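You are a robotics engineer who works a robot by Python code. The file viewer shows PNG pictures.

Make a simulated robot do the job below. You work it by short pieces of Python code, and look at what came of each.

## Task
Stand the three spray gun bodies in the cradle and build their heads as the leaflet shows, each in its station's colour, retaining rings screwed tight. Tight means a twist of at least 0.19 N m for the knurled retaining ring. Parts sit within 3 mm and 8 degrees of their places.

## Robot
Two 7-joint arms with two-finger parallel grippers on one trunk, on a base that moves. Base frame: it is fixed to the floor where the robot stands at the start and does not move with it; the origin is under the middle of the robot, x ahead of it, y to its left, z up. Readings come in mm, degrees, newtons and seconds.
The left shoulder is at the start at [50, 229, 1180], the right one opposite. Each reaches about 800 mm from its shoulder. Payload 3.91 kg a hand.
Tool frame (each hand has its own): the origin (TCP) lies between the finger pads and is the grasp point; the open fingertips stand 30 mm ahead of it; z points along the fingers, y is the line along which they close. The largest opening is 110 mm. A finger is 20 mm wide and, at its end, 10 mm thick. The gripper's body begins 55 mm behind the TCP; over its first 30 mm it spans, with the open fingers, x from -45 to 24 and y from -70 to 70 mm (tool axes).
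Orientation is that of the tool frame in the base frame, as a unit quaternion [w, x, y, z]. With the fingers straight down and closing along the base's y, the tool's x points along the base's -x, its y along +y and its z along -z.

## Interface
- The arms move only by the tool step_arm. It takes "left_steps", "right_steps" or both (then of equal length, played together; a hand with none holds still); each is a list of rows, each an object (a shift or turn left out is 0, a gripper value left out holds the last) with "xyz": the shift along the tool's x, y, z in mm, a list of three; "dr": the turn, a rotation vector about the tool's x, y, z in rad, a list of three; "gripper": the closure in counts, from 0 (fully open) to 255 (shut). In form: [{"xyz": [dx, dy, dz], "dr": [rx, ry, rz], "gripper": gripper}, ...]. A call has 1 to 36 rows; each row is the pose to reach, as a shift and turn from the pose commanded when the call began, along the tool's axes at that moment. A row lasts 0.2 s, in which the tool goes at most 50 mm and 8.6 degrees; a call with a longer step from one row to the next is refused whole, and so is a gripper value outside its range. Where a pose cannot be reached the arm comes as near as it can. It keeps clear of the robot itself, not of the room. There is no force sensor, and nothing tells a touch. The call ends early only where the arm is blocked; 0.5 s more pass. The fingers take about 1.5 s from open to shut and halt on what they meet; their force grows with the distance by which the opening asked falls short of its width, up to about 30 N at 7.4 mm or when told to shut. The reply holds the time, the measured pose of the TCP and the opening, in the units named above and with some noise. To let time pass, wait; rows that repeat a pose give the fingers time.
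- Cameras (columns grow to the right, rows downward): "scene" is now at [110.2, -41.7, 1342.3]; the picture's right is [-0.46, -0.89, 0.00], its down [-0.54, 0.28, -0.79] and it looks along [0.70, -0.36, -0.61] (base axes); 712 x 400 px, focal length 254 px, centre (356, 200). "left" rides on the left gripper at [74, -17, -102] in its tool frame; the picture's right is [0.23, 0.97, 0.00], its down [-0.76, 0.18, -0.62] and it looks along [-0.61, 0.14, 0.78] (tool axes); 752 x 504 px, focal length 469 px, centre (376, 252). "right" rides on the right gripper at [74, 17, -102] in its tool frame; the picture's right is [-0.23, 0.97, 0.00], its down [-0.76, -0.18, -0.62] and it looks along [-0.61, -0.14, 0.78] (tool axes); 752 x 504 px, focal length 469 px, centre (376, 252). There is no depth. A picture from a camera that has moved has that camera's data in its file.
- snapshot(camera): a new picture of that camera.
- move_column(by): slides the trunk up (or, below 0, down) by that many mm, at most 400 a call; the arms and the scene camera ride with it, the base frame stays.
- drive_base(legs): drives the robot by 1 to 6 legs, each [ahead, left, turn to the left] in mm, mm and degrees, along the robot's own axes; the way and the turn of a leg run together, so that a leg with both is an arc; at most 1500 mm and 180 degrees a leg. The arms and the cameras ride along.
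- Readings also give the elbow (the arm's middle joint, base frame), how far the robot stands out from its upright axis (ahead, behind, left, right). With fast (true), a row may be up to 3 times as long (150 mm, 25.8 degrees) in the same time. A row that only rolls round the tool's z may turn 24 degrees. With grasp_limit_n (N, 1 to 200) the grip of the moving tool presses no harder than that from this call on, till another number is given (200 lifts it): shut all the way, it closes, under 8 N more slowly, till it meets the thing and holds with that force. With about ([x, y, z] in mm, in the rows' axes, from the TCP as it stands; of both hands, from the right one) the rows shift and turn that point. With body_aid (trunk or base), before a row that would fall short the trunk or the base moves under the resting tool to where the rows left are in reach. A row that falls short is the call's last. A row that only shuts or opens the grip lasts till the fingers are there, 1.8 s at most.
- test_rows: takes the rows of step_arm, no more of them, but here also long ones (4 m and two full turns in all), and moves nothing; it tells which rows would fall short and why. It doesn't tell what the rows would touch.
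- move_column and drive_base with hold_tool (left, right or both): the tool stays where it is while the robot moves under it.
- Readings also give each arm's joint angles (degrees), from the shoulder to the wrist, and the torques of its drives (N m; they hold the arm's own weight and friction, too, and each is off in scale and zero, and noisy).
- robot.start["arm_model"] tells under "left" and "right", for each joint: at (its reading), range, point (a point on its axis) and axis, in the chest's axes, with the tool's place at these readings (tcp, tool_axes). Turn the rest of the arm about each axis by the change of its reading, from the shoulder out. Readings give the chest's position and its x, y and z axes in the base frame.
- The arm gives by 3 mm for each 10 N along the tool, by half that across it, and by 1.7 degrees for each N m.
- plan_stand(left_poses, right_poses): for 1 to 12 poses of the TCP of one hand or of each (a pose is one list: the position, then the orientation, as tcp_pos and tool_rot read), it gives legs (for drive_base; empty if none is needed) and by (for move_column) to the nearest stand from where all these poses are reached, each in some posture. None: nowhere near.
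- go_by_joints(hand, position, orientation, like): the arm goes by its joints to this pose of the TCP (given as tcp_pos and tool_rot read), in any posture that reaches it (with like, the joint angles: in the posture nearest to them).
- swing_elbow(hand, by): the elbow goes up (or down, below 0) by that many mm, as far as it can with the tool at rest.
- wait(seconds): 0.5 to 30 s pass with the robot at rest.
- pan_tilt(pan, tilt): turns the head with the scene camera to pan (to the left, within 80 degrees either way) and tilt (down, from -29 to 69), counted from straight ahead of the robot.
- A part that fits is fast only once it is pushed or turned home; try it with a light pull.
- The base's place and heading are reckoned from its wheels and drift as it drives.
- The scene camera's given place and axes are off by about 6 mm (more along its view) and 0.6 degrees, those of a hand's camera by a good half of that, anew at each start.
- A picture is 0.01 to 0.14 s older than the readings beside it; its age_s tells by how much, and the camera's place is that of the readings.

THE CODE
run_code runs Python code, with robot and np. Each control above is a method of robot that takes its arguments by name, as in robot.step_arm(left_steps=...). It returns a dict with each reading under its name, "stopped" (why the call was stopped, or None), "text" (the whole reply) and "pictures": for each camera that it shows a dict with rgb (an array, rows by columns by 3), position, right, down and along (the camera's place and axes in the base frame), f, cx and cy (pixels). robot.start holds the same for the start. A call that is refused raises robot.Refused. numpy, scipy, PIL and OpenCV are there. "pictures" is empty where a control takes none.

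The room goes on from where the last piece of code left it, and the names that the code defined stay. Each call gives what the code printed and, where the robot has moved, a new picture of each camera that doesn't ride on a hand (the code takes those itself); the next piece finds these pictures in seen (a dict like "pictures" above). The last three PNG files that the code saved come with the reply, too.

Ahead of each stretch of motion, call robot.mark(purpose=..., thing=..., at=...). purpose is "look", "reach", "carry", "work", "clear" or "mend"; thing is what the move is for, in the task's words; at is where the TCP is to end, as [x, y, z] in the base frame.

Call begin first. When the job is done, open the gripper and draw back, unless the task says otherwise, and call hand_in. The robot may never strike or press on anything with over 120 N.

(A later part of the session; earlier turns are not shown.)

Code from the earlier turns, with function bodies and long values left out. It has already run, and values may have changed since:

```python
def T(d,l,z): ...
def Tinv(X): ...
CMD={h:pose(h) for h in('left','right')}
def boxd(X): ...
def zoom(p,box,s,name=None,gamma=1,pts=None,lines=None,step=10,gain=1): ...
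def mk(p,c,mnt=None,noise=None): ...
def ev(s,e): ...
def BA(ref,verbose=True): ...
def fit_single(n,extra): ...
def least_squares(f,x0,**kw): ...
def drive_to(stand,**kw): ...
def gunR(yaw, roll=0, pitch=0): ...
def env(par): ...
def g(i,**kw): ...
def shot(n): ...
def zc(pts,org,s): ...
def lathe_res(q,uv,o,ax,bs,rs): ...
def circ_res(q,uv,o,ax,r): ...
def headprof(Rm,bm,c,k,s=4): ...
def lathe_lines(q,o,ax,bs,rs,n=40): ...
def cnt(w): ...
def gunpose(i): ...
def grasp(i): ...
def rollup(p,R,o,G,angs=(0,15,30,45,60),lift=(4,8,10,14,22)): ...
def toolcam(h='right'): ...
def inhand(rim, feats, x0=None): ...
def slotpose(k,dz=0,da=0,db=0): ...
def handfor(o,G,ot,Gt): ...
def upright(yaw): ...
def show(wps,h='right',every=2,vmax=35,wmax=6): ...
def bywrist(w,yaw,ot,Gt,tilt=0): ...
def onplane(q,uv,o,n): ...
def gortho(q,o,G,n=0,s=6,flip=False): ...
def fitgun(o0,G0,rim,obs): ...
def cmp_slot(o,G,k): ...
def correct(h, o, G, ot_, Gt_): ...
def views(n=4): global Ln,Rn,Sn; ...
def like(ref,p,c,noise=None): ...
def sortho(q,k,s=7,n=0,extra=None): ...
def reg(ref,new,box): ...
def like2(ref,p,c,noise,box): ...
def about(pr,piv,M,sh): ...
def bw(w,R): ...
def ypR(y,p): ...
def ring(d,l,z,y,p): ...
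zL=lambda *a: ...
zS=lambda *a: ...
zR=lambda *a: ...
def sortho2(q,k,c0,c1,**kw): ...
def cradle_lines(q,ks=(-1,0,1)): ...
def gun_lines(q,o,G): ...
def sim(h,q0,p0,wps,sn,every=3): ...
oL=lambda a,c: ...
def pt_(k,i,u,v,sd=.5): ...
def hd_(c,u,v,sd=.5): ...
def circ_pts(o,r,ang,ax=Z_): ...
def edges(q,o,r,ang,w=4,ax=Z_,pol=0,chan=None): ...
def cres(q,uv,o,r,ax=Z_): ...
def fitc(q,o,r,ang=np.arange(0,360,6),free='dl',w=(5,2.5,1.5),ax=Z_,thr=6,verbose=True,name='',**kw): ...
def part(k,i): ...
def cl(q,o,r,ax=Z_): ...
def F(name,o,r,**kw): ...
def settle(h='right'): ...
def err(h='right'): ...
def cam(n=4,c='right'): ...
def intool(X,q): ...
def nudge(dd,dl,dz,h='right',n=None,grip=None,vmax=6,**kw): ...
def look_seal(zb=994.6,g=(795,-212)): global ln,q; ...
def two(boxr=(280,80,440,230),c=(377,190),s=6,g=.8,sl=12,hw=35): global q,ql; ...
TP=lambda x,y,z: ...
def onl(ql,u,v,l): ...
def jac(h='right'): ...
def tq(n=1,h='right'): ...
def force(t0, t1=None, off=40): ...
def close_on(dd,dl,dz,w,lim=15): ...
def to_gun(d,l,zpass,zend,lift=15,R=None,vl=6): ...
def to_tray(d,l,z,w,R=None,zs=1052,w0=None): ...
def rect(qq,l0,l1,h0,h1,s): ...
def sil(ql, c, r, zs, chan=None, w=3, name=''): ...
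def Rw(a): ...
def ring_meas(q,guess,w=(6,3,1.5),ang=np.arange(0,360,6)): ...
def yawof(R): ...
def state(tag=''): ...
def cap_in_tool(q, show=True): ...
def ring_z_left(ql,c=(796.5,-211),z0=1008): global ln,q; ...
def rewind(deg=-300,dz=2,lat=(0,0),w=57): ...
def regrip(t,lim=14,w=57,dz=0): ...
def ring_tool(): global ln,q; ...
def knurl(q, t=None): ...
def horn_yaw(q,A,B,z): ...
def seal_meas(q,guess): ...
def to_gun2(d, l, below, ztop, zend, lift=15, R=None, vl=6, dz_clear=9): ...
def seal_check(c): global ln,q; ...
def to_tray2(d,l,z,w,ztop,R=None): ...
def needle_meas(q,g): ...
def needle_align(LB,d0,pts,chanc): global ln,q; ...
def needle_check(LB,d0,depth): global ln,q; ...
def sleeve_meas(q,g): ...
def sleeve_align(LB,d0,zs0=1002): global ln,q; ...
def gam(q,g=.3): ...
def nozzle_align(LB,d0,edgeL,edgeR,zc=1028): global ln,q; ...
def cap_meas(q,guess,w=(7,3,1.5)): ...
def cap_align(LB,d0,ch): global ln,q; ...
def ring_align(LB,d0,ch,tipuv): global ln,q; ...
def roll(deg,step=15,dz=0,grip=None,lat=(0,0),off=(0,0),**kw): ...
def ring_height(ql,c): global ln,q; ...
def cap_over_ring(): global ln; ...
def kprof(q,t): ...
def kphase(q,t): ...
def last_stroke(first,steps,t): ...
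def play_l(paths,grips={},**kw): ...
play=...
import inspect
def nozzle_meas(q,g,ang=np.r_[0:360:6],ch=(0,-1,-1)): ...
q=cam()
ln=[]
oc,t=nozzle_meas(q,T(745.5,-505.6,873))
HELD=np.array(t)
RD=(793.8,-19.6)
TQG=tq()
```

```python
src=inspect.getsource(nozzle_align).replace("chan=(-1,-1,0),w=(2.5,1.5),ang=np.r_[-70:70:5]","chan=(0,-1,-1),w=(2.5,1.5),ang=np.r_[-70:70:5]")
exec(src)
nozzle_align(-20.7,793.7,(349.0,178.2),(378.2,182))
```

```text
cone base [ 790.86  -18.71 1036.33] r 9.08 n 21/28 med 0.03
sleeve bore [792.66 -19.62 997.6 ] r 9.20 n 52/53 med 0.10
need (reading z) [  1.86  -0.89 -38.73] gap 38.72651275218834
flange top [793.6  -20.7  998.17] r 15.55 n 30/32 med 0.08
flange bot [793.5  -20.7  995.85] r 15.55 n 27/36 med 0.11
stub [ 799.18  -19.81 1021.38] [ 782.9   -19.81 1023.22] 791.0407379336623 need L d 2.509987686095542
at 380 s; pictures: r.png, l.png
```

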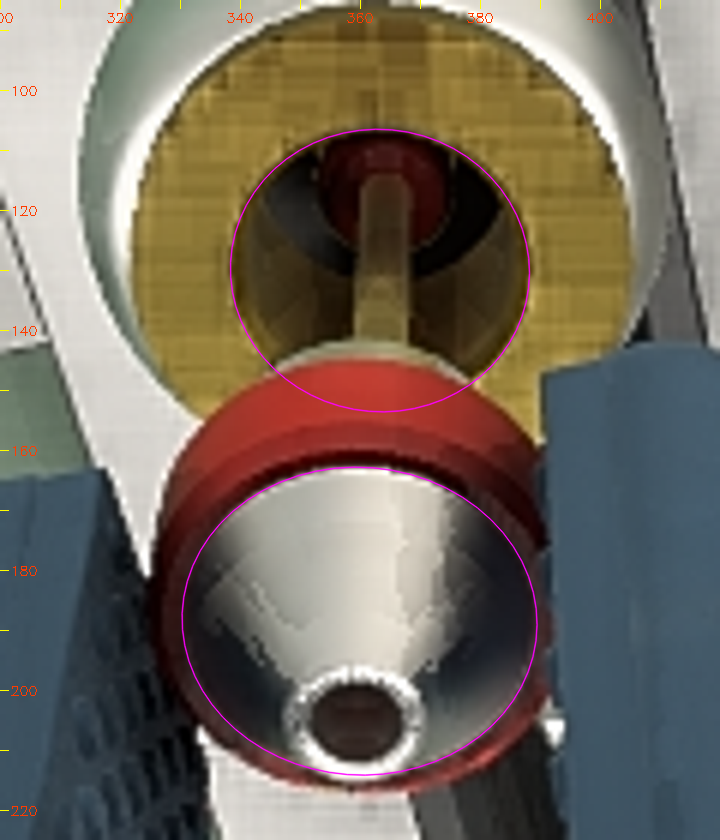

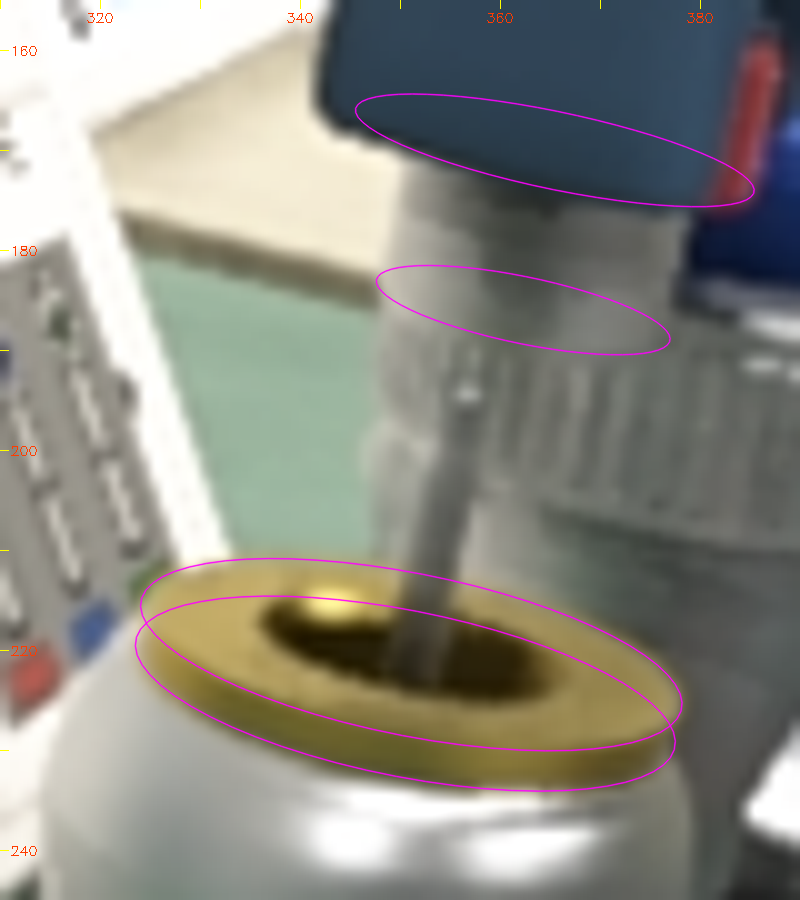

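```python
p,R=CMD['right']
play({'right':[(p+T(1.2,-.5,-2.5),R),(p+T(1.6,-.7,-7),R),(p+T(1.6,-.7,-12),R),(p+T(1.6,-.7,-16),R),(p+T(1.6,-.7,-18),R)]},quiet=True)
state();two(c=(355,210),hw=35)
ln=[];p,R=q['tcp'];cp=p+R@HELD
oc,rc=F('cone base',cp,9.08,free='dl',chan=(0,-1,-1),w=(2.5,1.5),ang=np.r_[-70:70:5])
fl,_=F('flange',T(*Tinv(cp)[:2],997.6),15.55,free='dl',ang=np.r_[-70:100:4],chan=(-1,-1,2),w=(7,4,2.5,1.5))
print('need',Tinv(fl-cp))
zoom(q,(290,100,430,230),6,'r.png',lines=ln)
```

```text
t=381.6 cmd [ 795.2  -20.3 1043. ] meas [ 793.2  -21.3 1042. ] yaw 0.0 lag 0.11 q7 64.0 tq7 0.18 F [-0.4 -0.4  1.8] w 21.1
cone base [ 793.35  -21.04 1018.43] r 9.08 n 21/28 med 0.03
flange [792.54 -21.22 997.6 ] r 15.55 n 35/43 med 0.09
need [ -0.75  -0.17 -20.83]
at 382 s; pictures: scene, two.png, r.png
```

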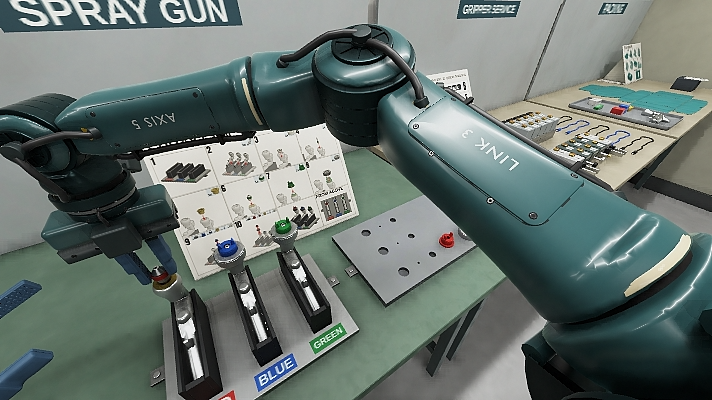

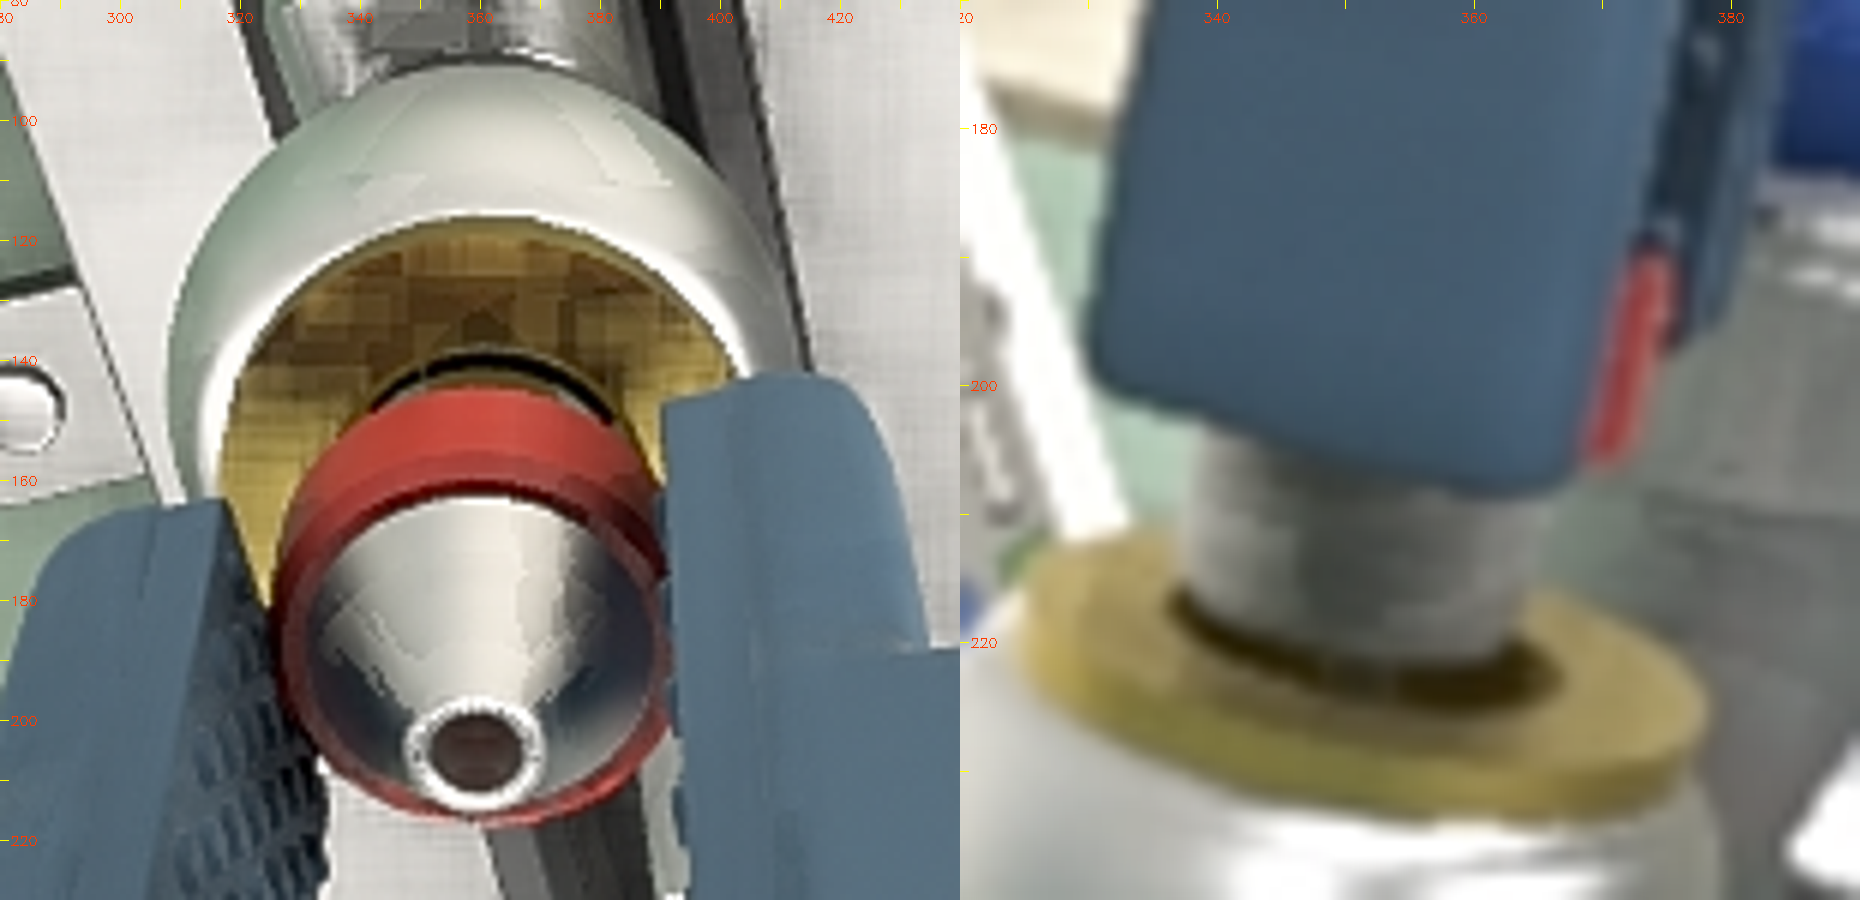

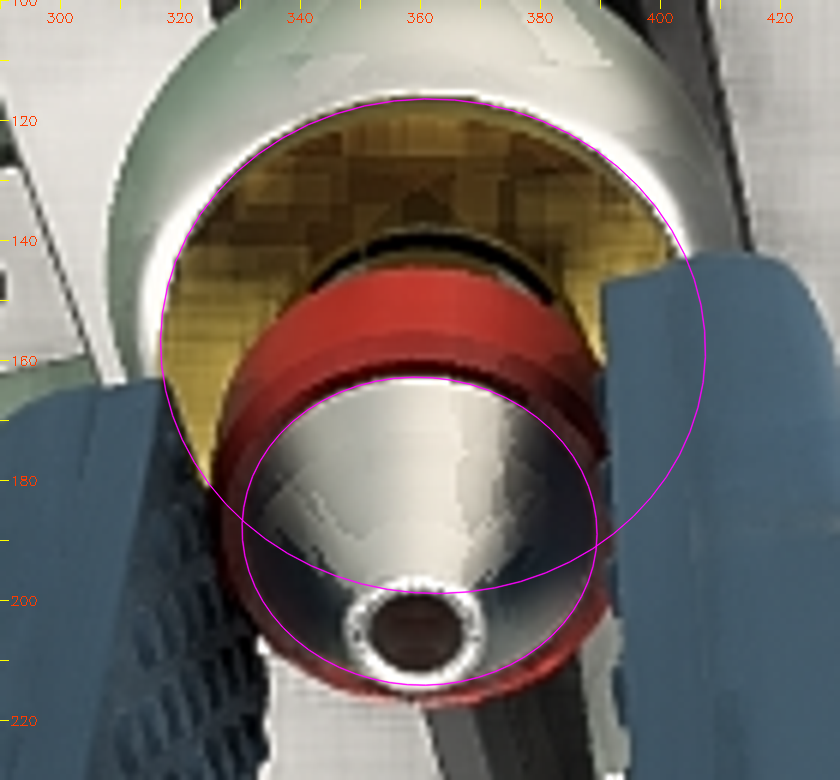

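```python
p,R=CMD['right']
play({'right':[(p+T(-.5,0,-1.5),R),(p+T(-.6,0,-3.5),R),(p+T(-.6,0,-5.5),R)]},quiet=True)
state();f=force(TQG,off=35);print(f)
if f[2]<6:
    p,R=CMD['right']
    play({'right':[(p+T(0,0,-3),R),(p+T(0,0,-5.5),R),(p+T(0,0,-7),R),(p+T(0,0,-8),R)]},quiet=True)
    state()
two(c=(355,215),hw=35)
```

```text
t=382.5 cmd [ 794.6  -20.3 1037.5] meas [ 794.6  -21.5 1034.6] yaw 0.0 lag 0.11 q7 64.3 tq7 0.2 F [-0.3 -0.3  1.3] w 21.1
[-0.3 -0.3  1.3]
 t=383.4 cmd [ 794.6  -20.3 1029.5] meas [ 793.6  -22.7 1030. ] yaw 0.0 lag 0.11 q7 64.4 tq7 0.18 F [-0.6 -1.1  6.1] w 21.1
at 383 s; pictures: scene, two.png
```

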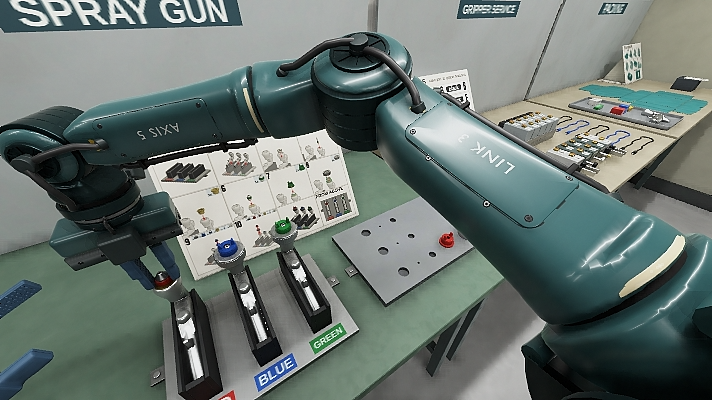

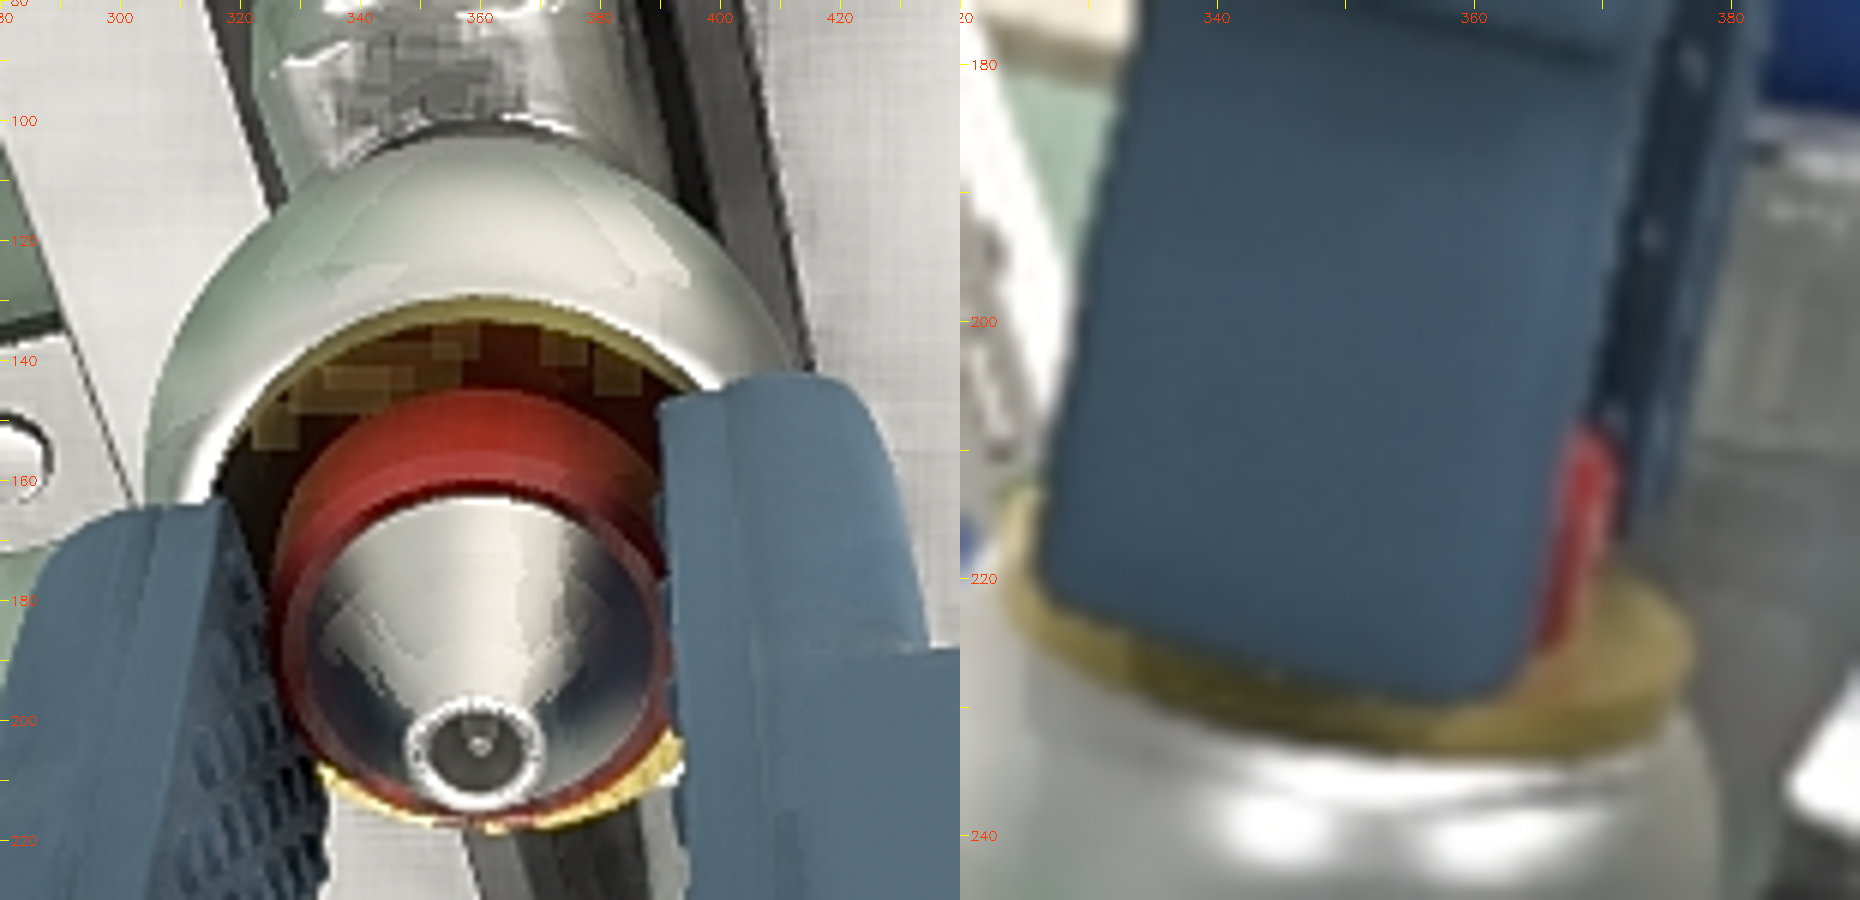

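```python
p,R=CMD['right']
robot.mark(purpose='clear',thing='red nozzle',at=list(np.round(p+T(0,0,3),1)))
play({'right':[(p+T(0,0,1),R),(p+T(0,0,3),R)]},{'right':[cnt(37),cnt(37)]},quiet=True)
state()
two(c=(355,215),hw=35)
```

```text
 t=384.1 cmd [ 794.6  -20.3 1032.5] meas [ 793.8  -22.6 1030.4] yaw 0.0 lag 0.24 q7 64.6 tq7 0.22 F [0.5 0.  0.1] w 36.9
at 384 s; pictures: scene, two.png
```

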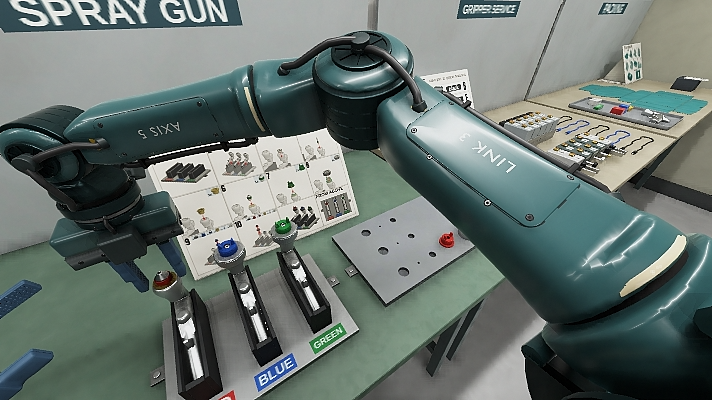

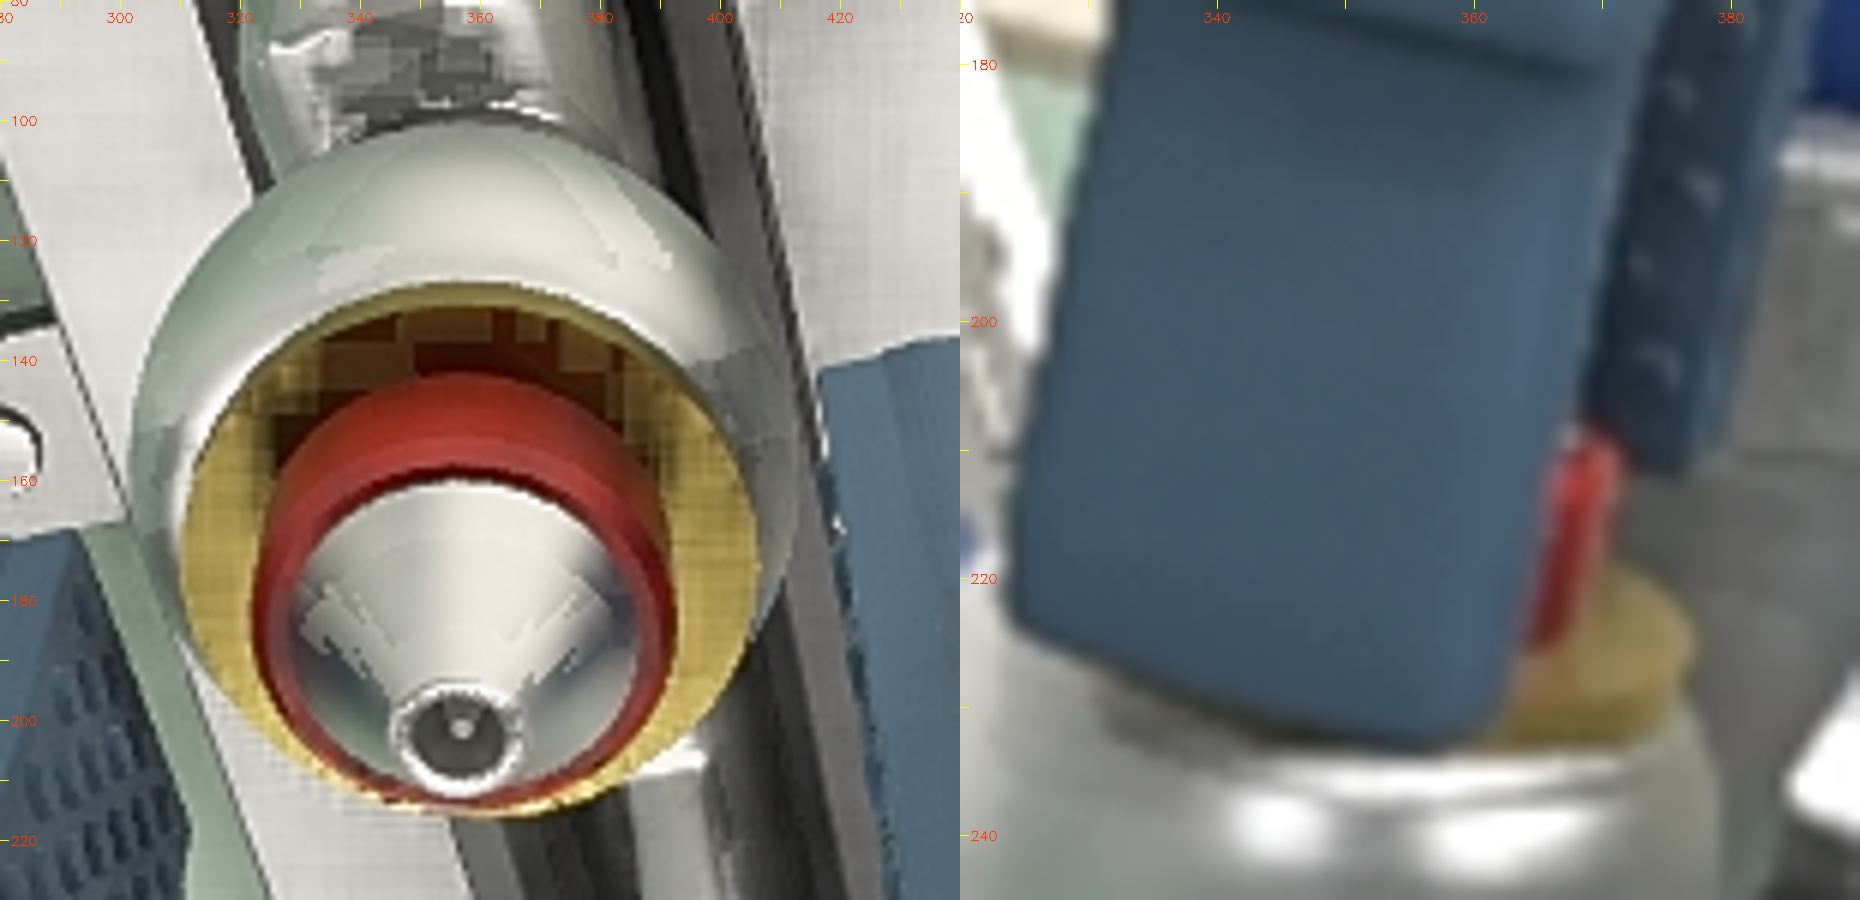

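```python
robot.mark(purpose='reach',thing='red air cap',at=list(np.round(T(683.1,-561.2,902),1)))
to_tray2(683.1,-561.2,926,37,1015)
settle();state()
q=cam();ln=[]
zoom(q,(290,80,440,230),6,'r.png')
```

```text
t=389.1 cmd [ 683.1 -561.2  926. ] meas [ 682.  -564.2  924.9] yaw -0.0 lag 0.11 q7 15.1 tq7 0.21 F [-0.5 -2.1  1.3] w 36.9
at 389 s; pictures: scene, r.png
```

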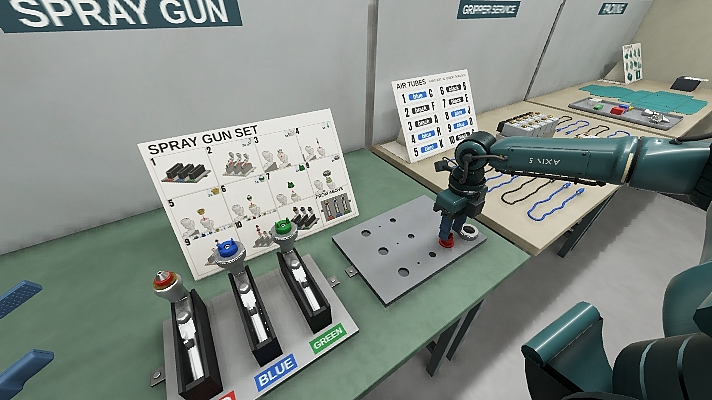

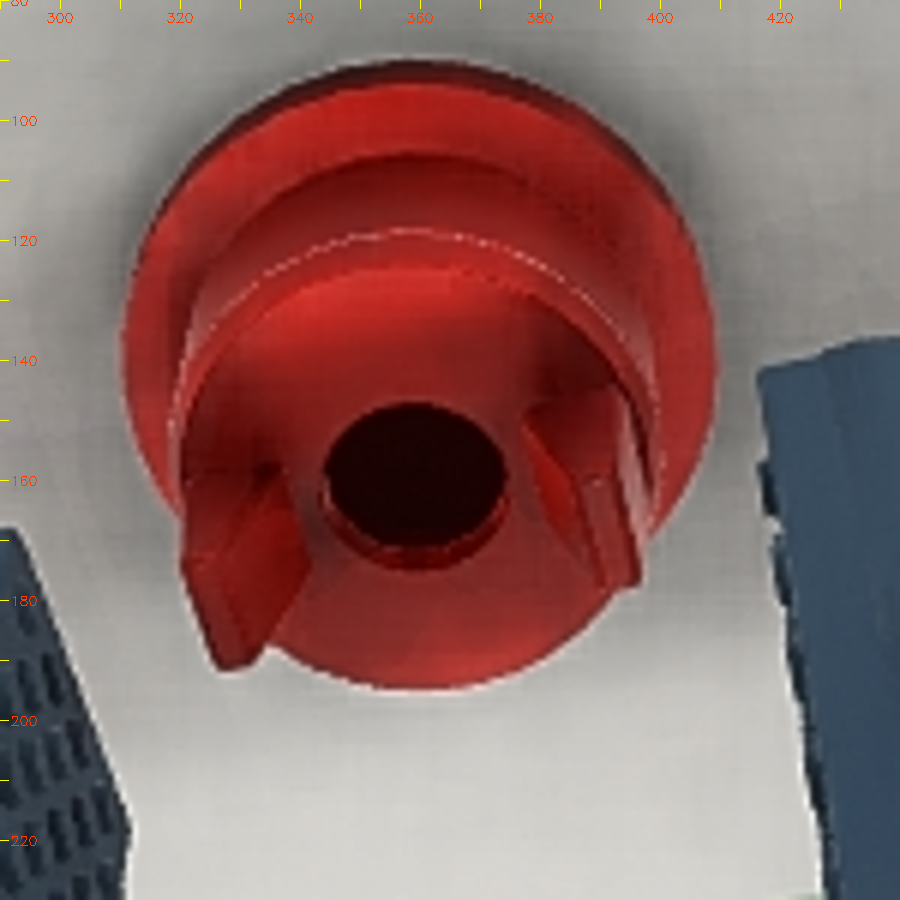

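```python
q=cam();ln=[]
oh,t=cap_meas(q,T(682.0,-563.5,883.3))
y=horn_yaw(q,[(320.8,174.3),(326.2,173),(331.3,190.6),(325.8,191.8)],[(386.5,160.7),(392,159.5),(396.6,177.3),(391,178.5)],893)
zoom(q,(310,135,410,205),10,'r.png',lines=ln,gamma=.7)
print(Tinv(q['tcp'][0]))
```

```text
hole [ 682.62 -563.37  883.3 ] r 5.20 n 34/40 med 0.05
top [ 682.48 -563.32  883.3 ] r 13.08 n 20/20 med 0.04
in tool [ 0.57 -0.9  41.6 ]
mid [ 682.5  -563.29  893.  ] span 21.7 yaw 0.0 (ccw from above)
[ 682.04 -564.19  924.9 ]
at 389 s; pictures: r.png
```

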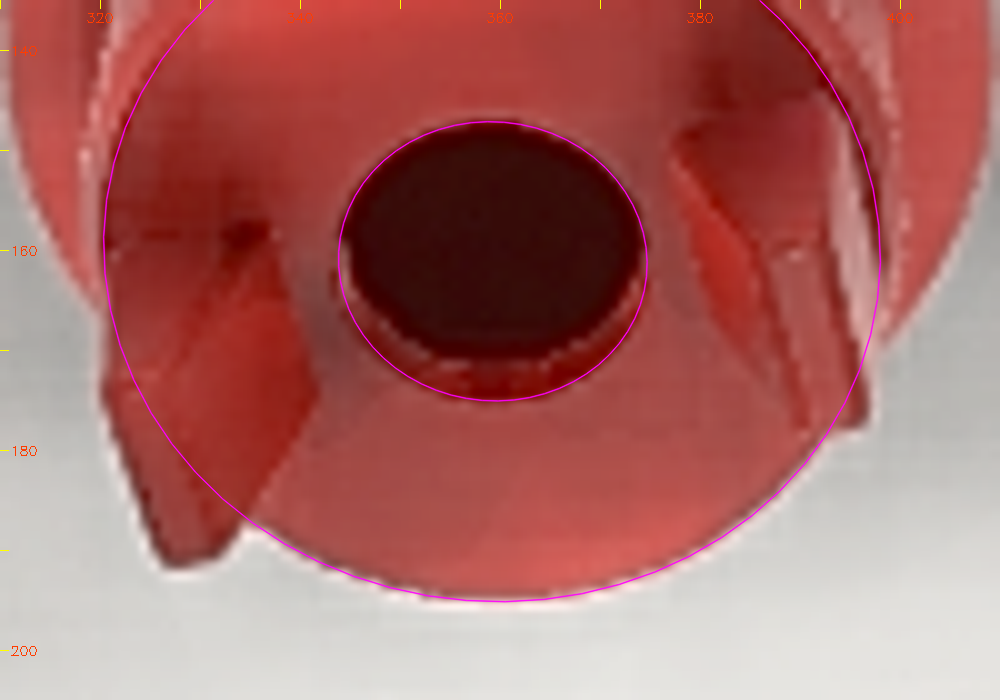

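```python
p,R=CMD['right'];lat=R@np.array([t[0],t[1]+.25,0])*.85;dz=t[2]-18.8
pe=p+lat+T(0,0,-dz)
play({'right':[(p+lat*.6+T(0,0,-5),R),(p+lat+T(0,0,-13),R),(p+lat+T(0,0,-19.5),R),(pe,R)]},quiet=True)
q=cam();ln=[]
oh,t=cap_meas(q,q['tcp'][0]+q['tcp'][1]@np.array([0,-.3,18.8]))
state()
zoom(q,(290,110,440,260),6,'r.png',lines=ln)
```

```text
hole [ 681.27 -563.83  883.7 ] r 5.20 n 37/40 med 0.04
top [ 681.2  -563.77  883.7 ] r 13.08 n 20/20 med 0.03
in tool [-0.48  1.4  18.8 ]
 t=390.4 cmd [ 683.6 -560.6  903.2] meas [ 681.7 -562.4  902.5] yaw -0.0 lag 0.24 q7 15.7 tq7 0.18 F [-1.  -2.1  3.2] w 36.9
at 390 s; pictures: scene, r.png
```

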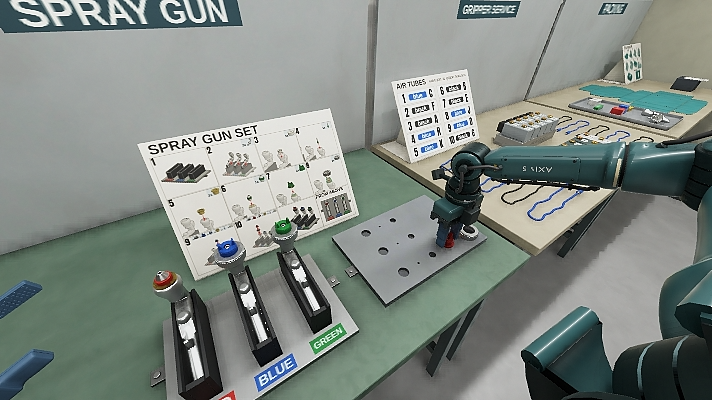

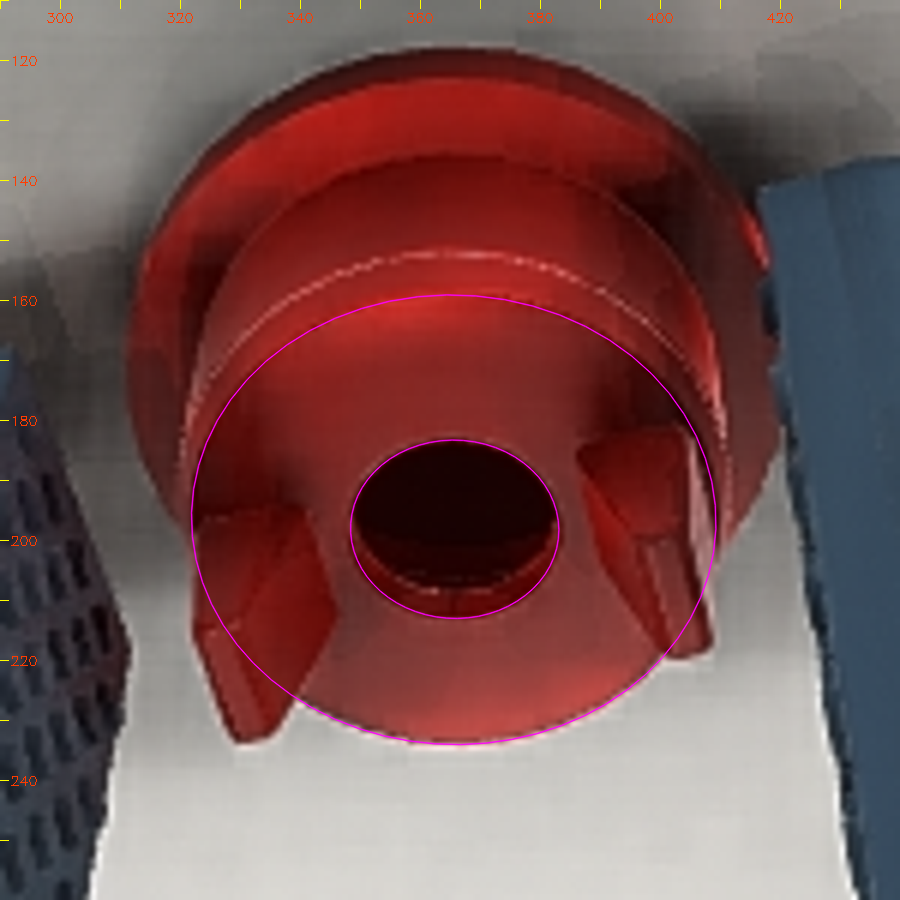

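```python
close_on(-.2,-1.2,0,33,20)
q=cam();ln=[]
oh,t=cap_meas(q,q['tcp'][0]+q['tcp'][1]@np.array([0,-.3,18.8]),w=(5,3,1.5))
ot,rt=F('top z',oh,13.08,free='dlz',ang=np.r_[145:225:4,-35:35:4],w=(2,1.5));print(intool(ot,q))
HELD=np.array(t)
state()
zoom(q,(290,110,440,260),6,'r.png',lines=ln)
```

```text
right t=391.2 T [ 681.84 -563.3   901.9 ] meas-cmd [-1.54 -1.45 -1.3 ] [-0.11 -0.02  0.24] w 27.4 q [104.6, 78.7, -122.2, 100.4, -90.5, 71.9, 15.4] tq [8.04, -1.46, 5.85, -0.75, -0.09, 0.02, 0.15] elb [ 398.49 -621.   1186.1 ] chest 1175.6
hole [ 681.77 -563.14  883.1 ] r 5.20 n 34/40 med 0.02
top [ 681.64 -563.12  883.1 ] r 13.08 n 20/20 med 0.04
in tool [-0.07 -0.21 18.8 ]
top z [ 681.96 -563.22  883.55] r 13.08 n 31/38 med 0.04
[ 0.12 -0.12 18.35]
 t=391.2 cmd [ 683.4 -561.8  903.2] meas [ 681.8 -563.3  901.9] yaw -0.0 lag 0.24 q7 15.4 tq7 0.15 F [-0.3 -1.8  1.9] w 27.4
at 391 s; pictures: scene, r.png
```

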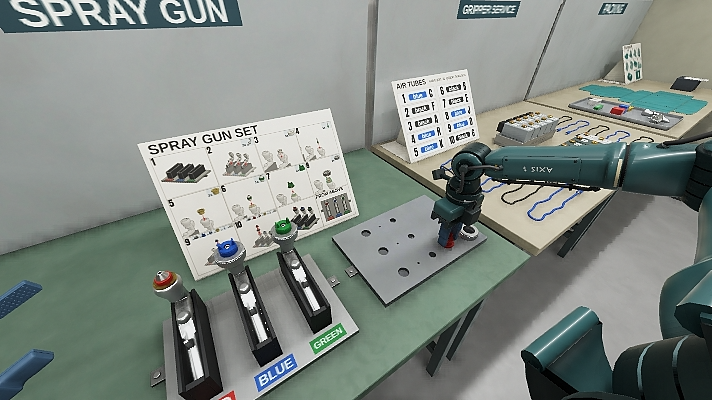

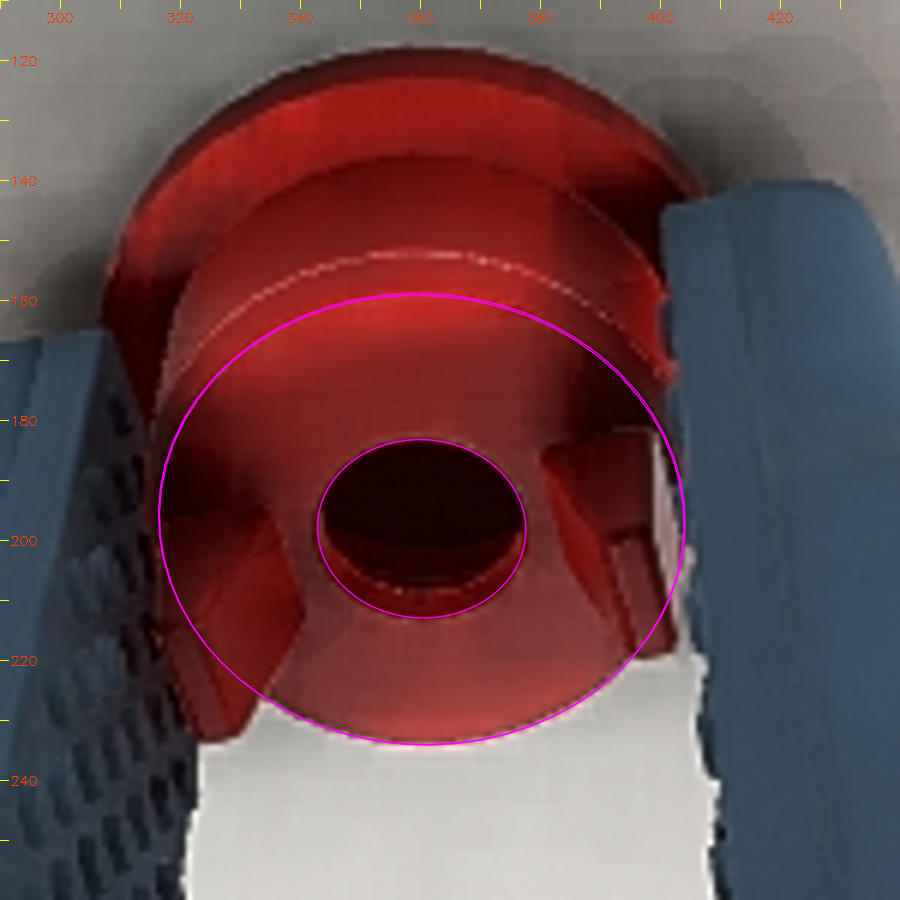

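```python
HELD=np.array([0.0,-0.2,18.6])
RD=(794.3,-19.8)
robot.mark(purpose='carry',thing='red air cap onto the red gun',at=list(np.round(T(RD[0],RD[1],1034),1)))
to_gun2(RD[0]-HELD[0],RD[1],37,1015,1053,lift=8,vl=8)
settle();TQG=tq();state()
two(c=(358,200),hw=45)
cap_align(-20.7,793.6,(-2,1,1))
```

```text
t=396.3 cmd [ 794.3  -19.8 1054. ] meas [ 791.7  -17.8 1052.5] yaw 0.0 lag 0.24 q7 65.1 tq7 0.19 F [0. 0. 0.] w 27.4
sleeve flange bot [792.81 -20.76 995.2 ] r 15.55 n 38/40 med 0.05
cap bottom [ 791.82  -17.54 1014.77] r 17.80 n 26/30 med 0.09
cap d 792.11 r 17.65 [0.26 0.29 0.3  0.28 0.33]
nozzle d 794.27 r 10.55 [0.44 0.67 0.86 0.67 0.69]
flange bot [794.15 -20.7  995.83] r 15.55 n 28/36 med 0.12
sleeve flange bot [793.56 -21.01 997.46] r 15.55 n 37/40 med 0.06
need R [  1.79  -3.41 -36.44] L: nozzle 2.159799166809762 flange 2.044153325984098 gap to flange top 16.344822847857607
at 396 s; pictures: scene, two.png, l.png, r.png
```

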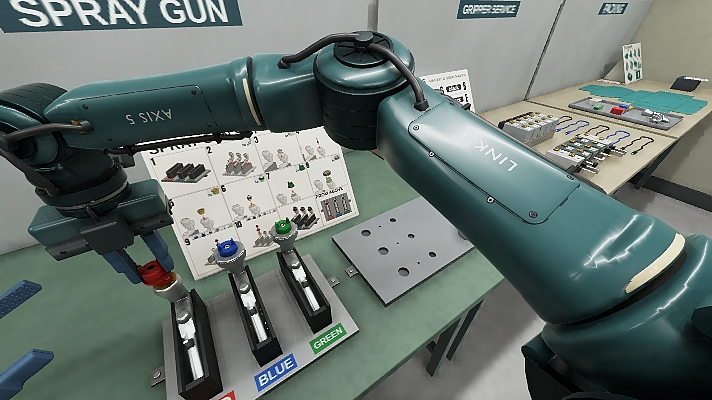

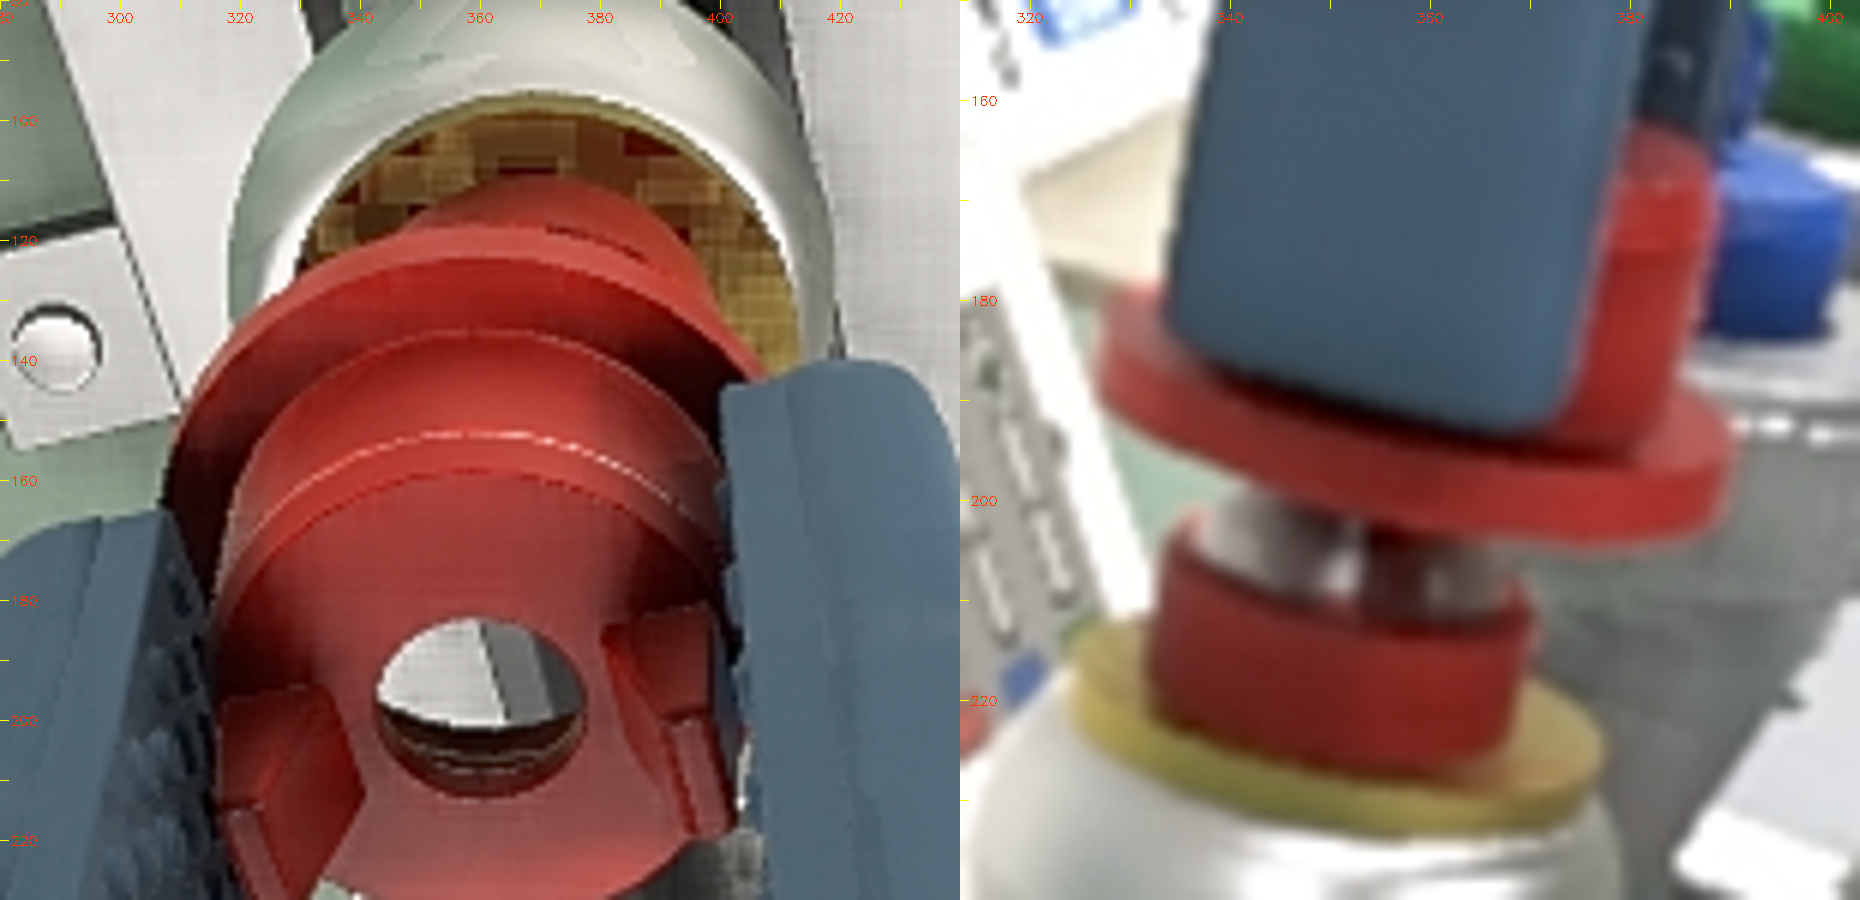

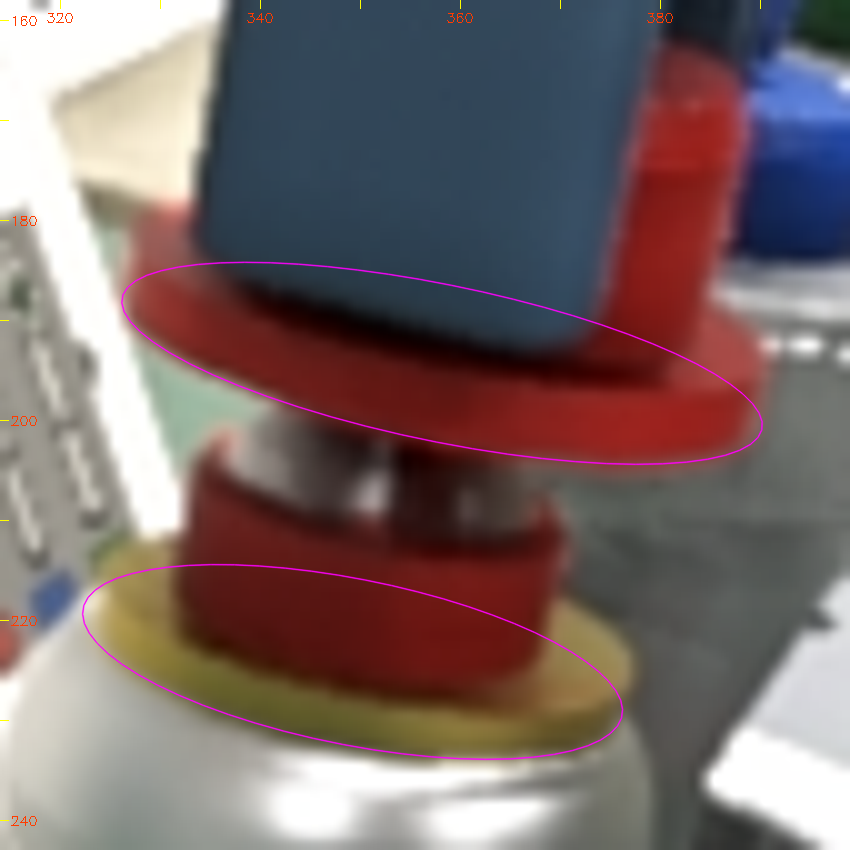

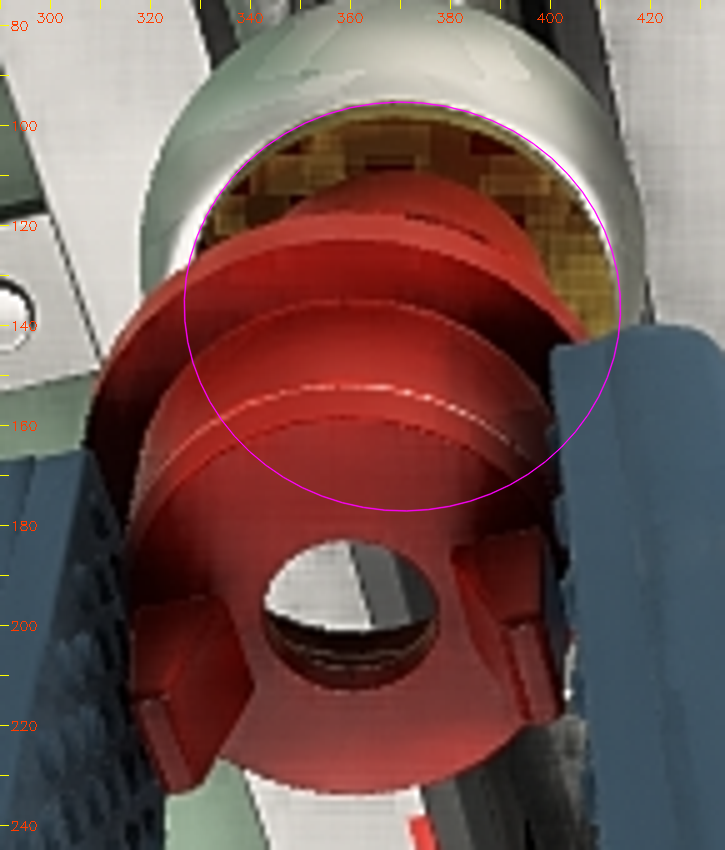

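```python
p,R=CMD['right']
play({'right':[(p+T(.8,-1.4,-2),R),(p+T(1.1,-1.9,-4.5),R),(p+T(1.1,-1.9,-6),R)]},quiet=True)
state();two(c=(358,205),hw=45)
src=inspect.getsource(cap_align).replace("def cap_align(LB,d0,ch):","def cap_align2(LB,d0,ch,zc):").replace("T(d0,LB-dl,1015)","T(d0,LB-dl,zc)").replace("np.arange(999,1004,1)","np.arange(999,1001.5,.5)")
exec(src)
cap_align2(-20.7,793.7,(-2,1,1),1009)
```

```text
t=397.1 cmd [ 795.4  -21.7 1048. ] meas [ 794.8  -22.2 1045.8] yaw 0.0 lag 0.11 q7 64.9 tq7 0.2 F [-0.4 -0.4  0.7] w 27.4
sleeve flange bot [794.35 -21.82 995.2 ] r 15.55 n 33/40 med 0.06
cap bottom [ 793.7   -20.91 1008.66] r 17.80 n 24/30 med 0.16
cap d 794.06 r 17.60 [0.4  0.36 0.35 0.33 0.31]
nozzle d 794.23 r 10.02 [ 0.53  0.54  0.55 -0.87 -0.46]
flange bot [794.47 -20.7  995.87] r 15.55 n 31/36 med 0.07
sleeve flange bot [794.97 -22.05 996.91] r 15.55 n 34/40 med 0.06
need R [  0.09  -0.02 -30.29] L: nozzle 0.17092647153549478 flange 0.41373907129730014 gap to flange top 10.190921202044388
at 397 s; pictures: scene, two.png, l.png, r.png
```

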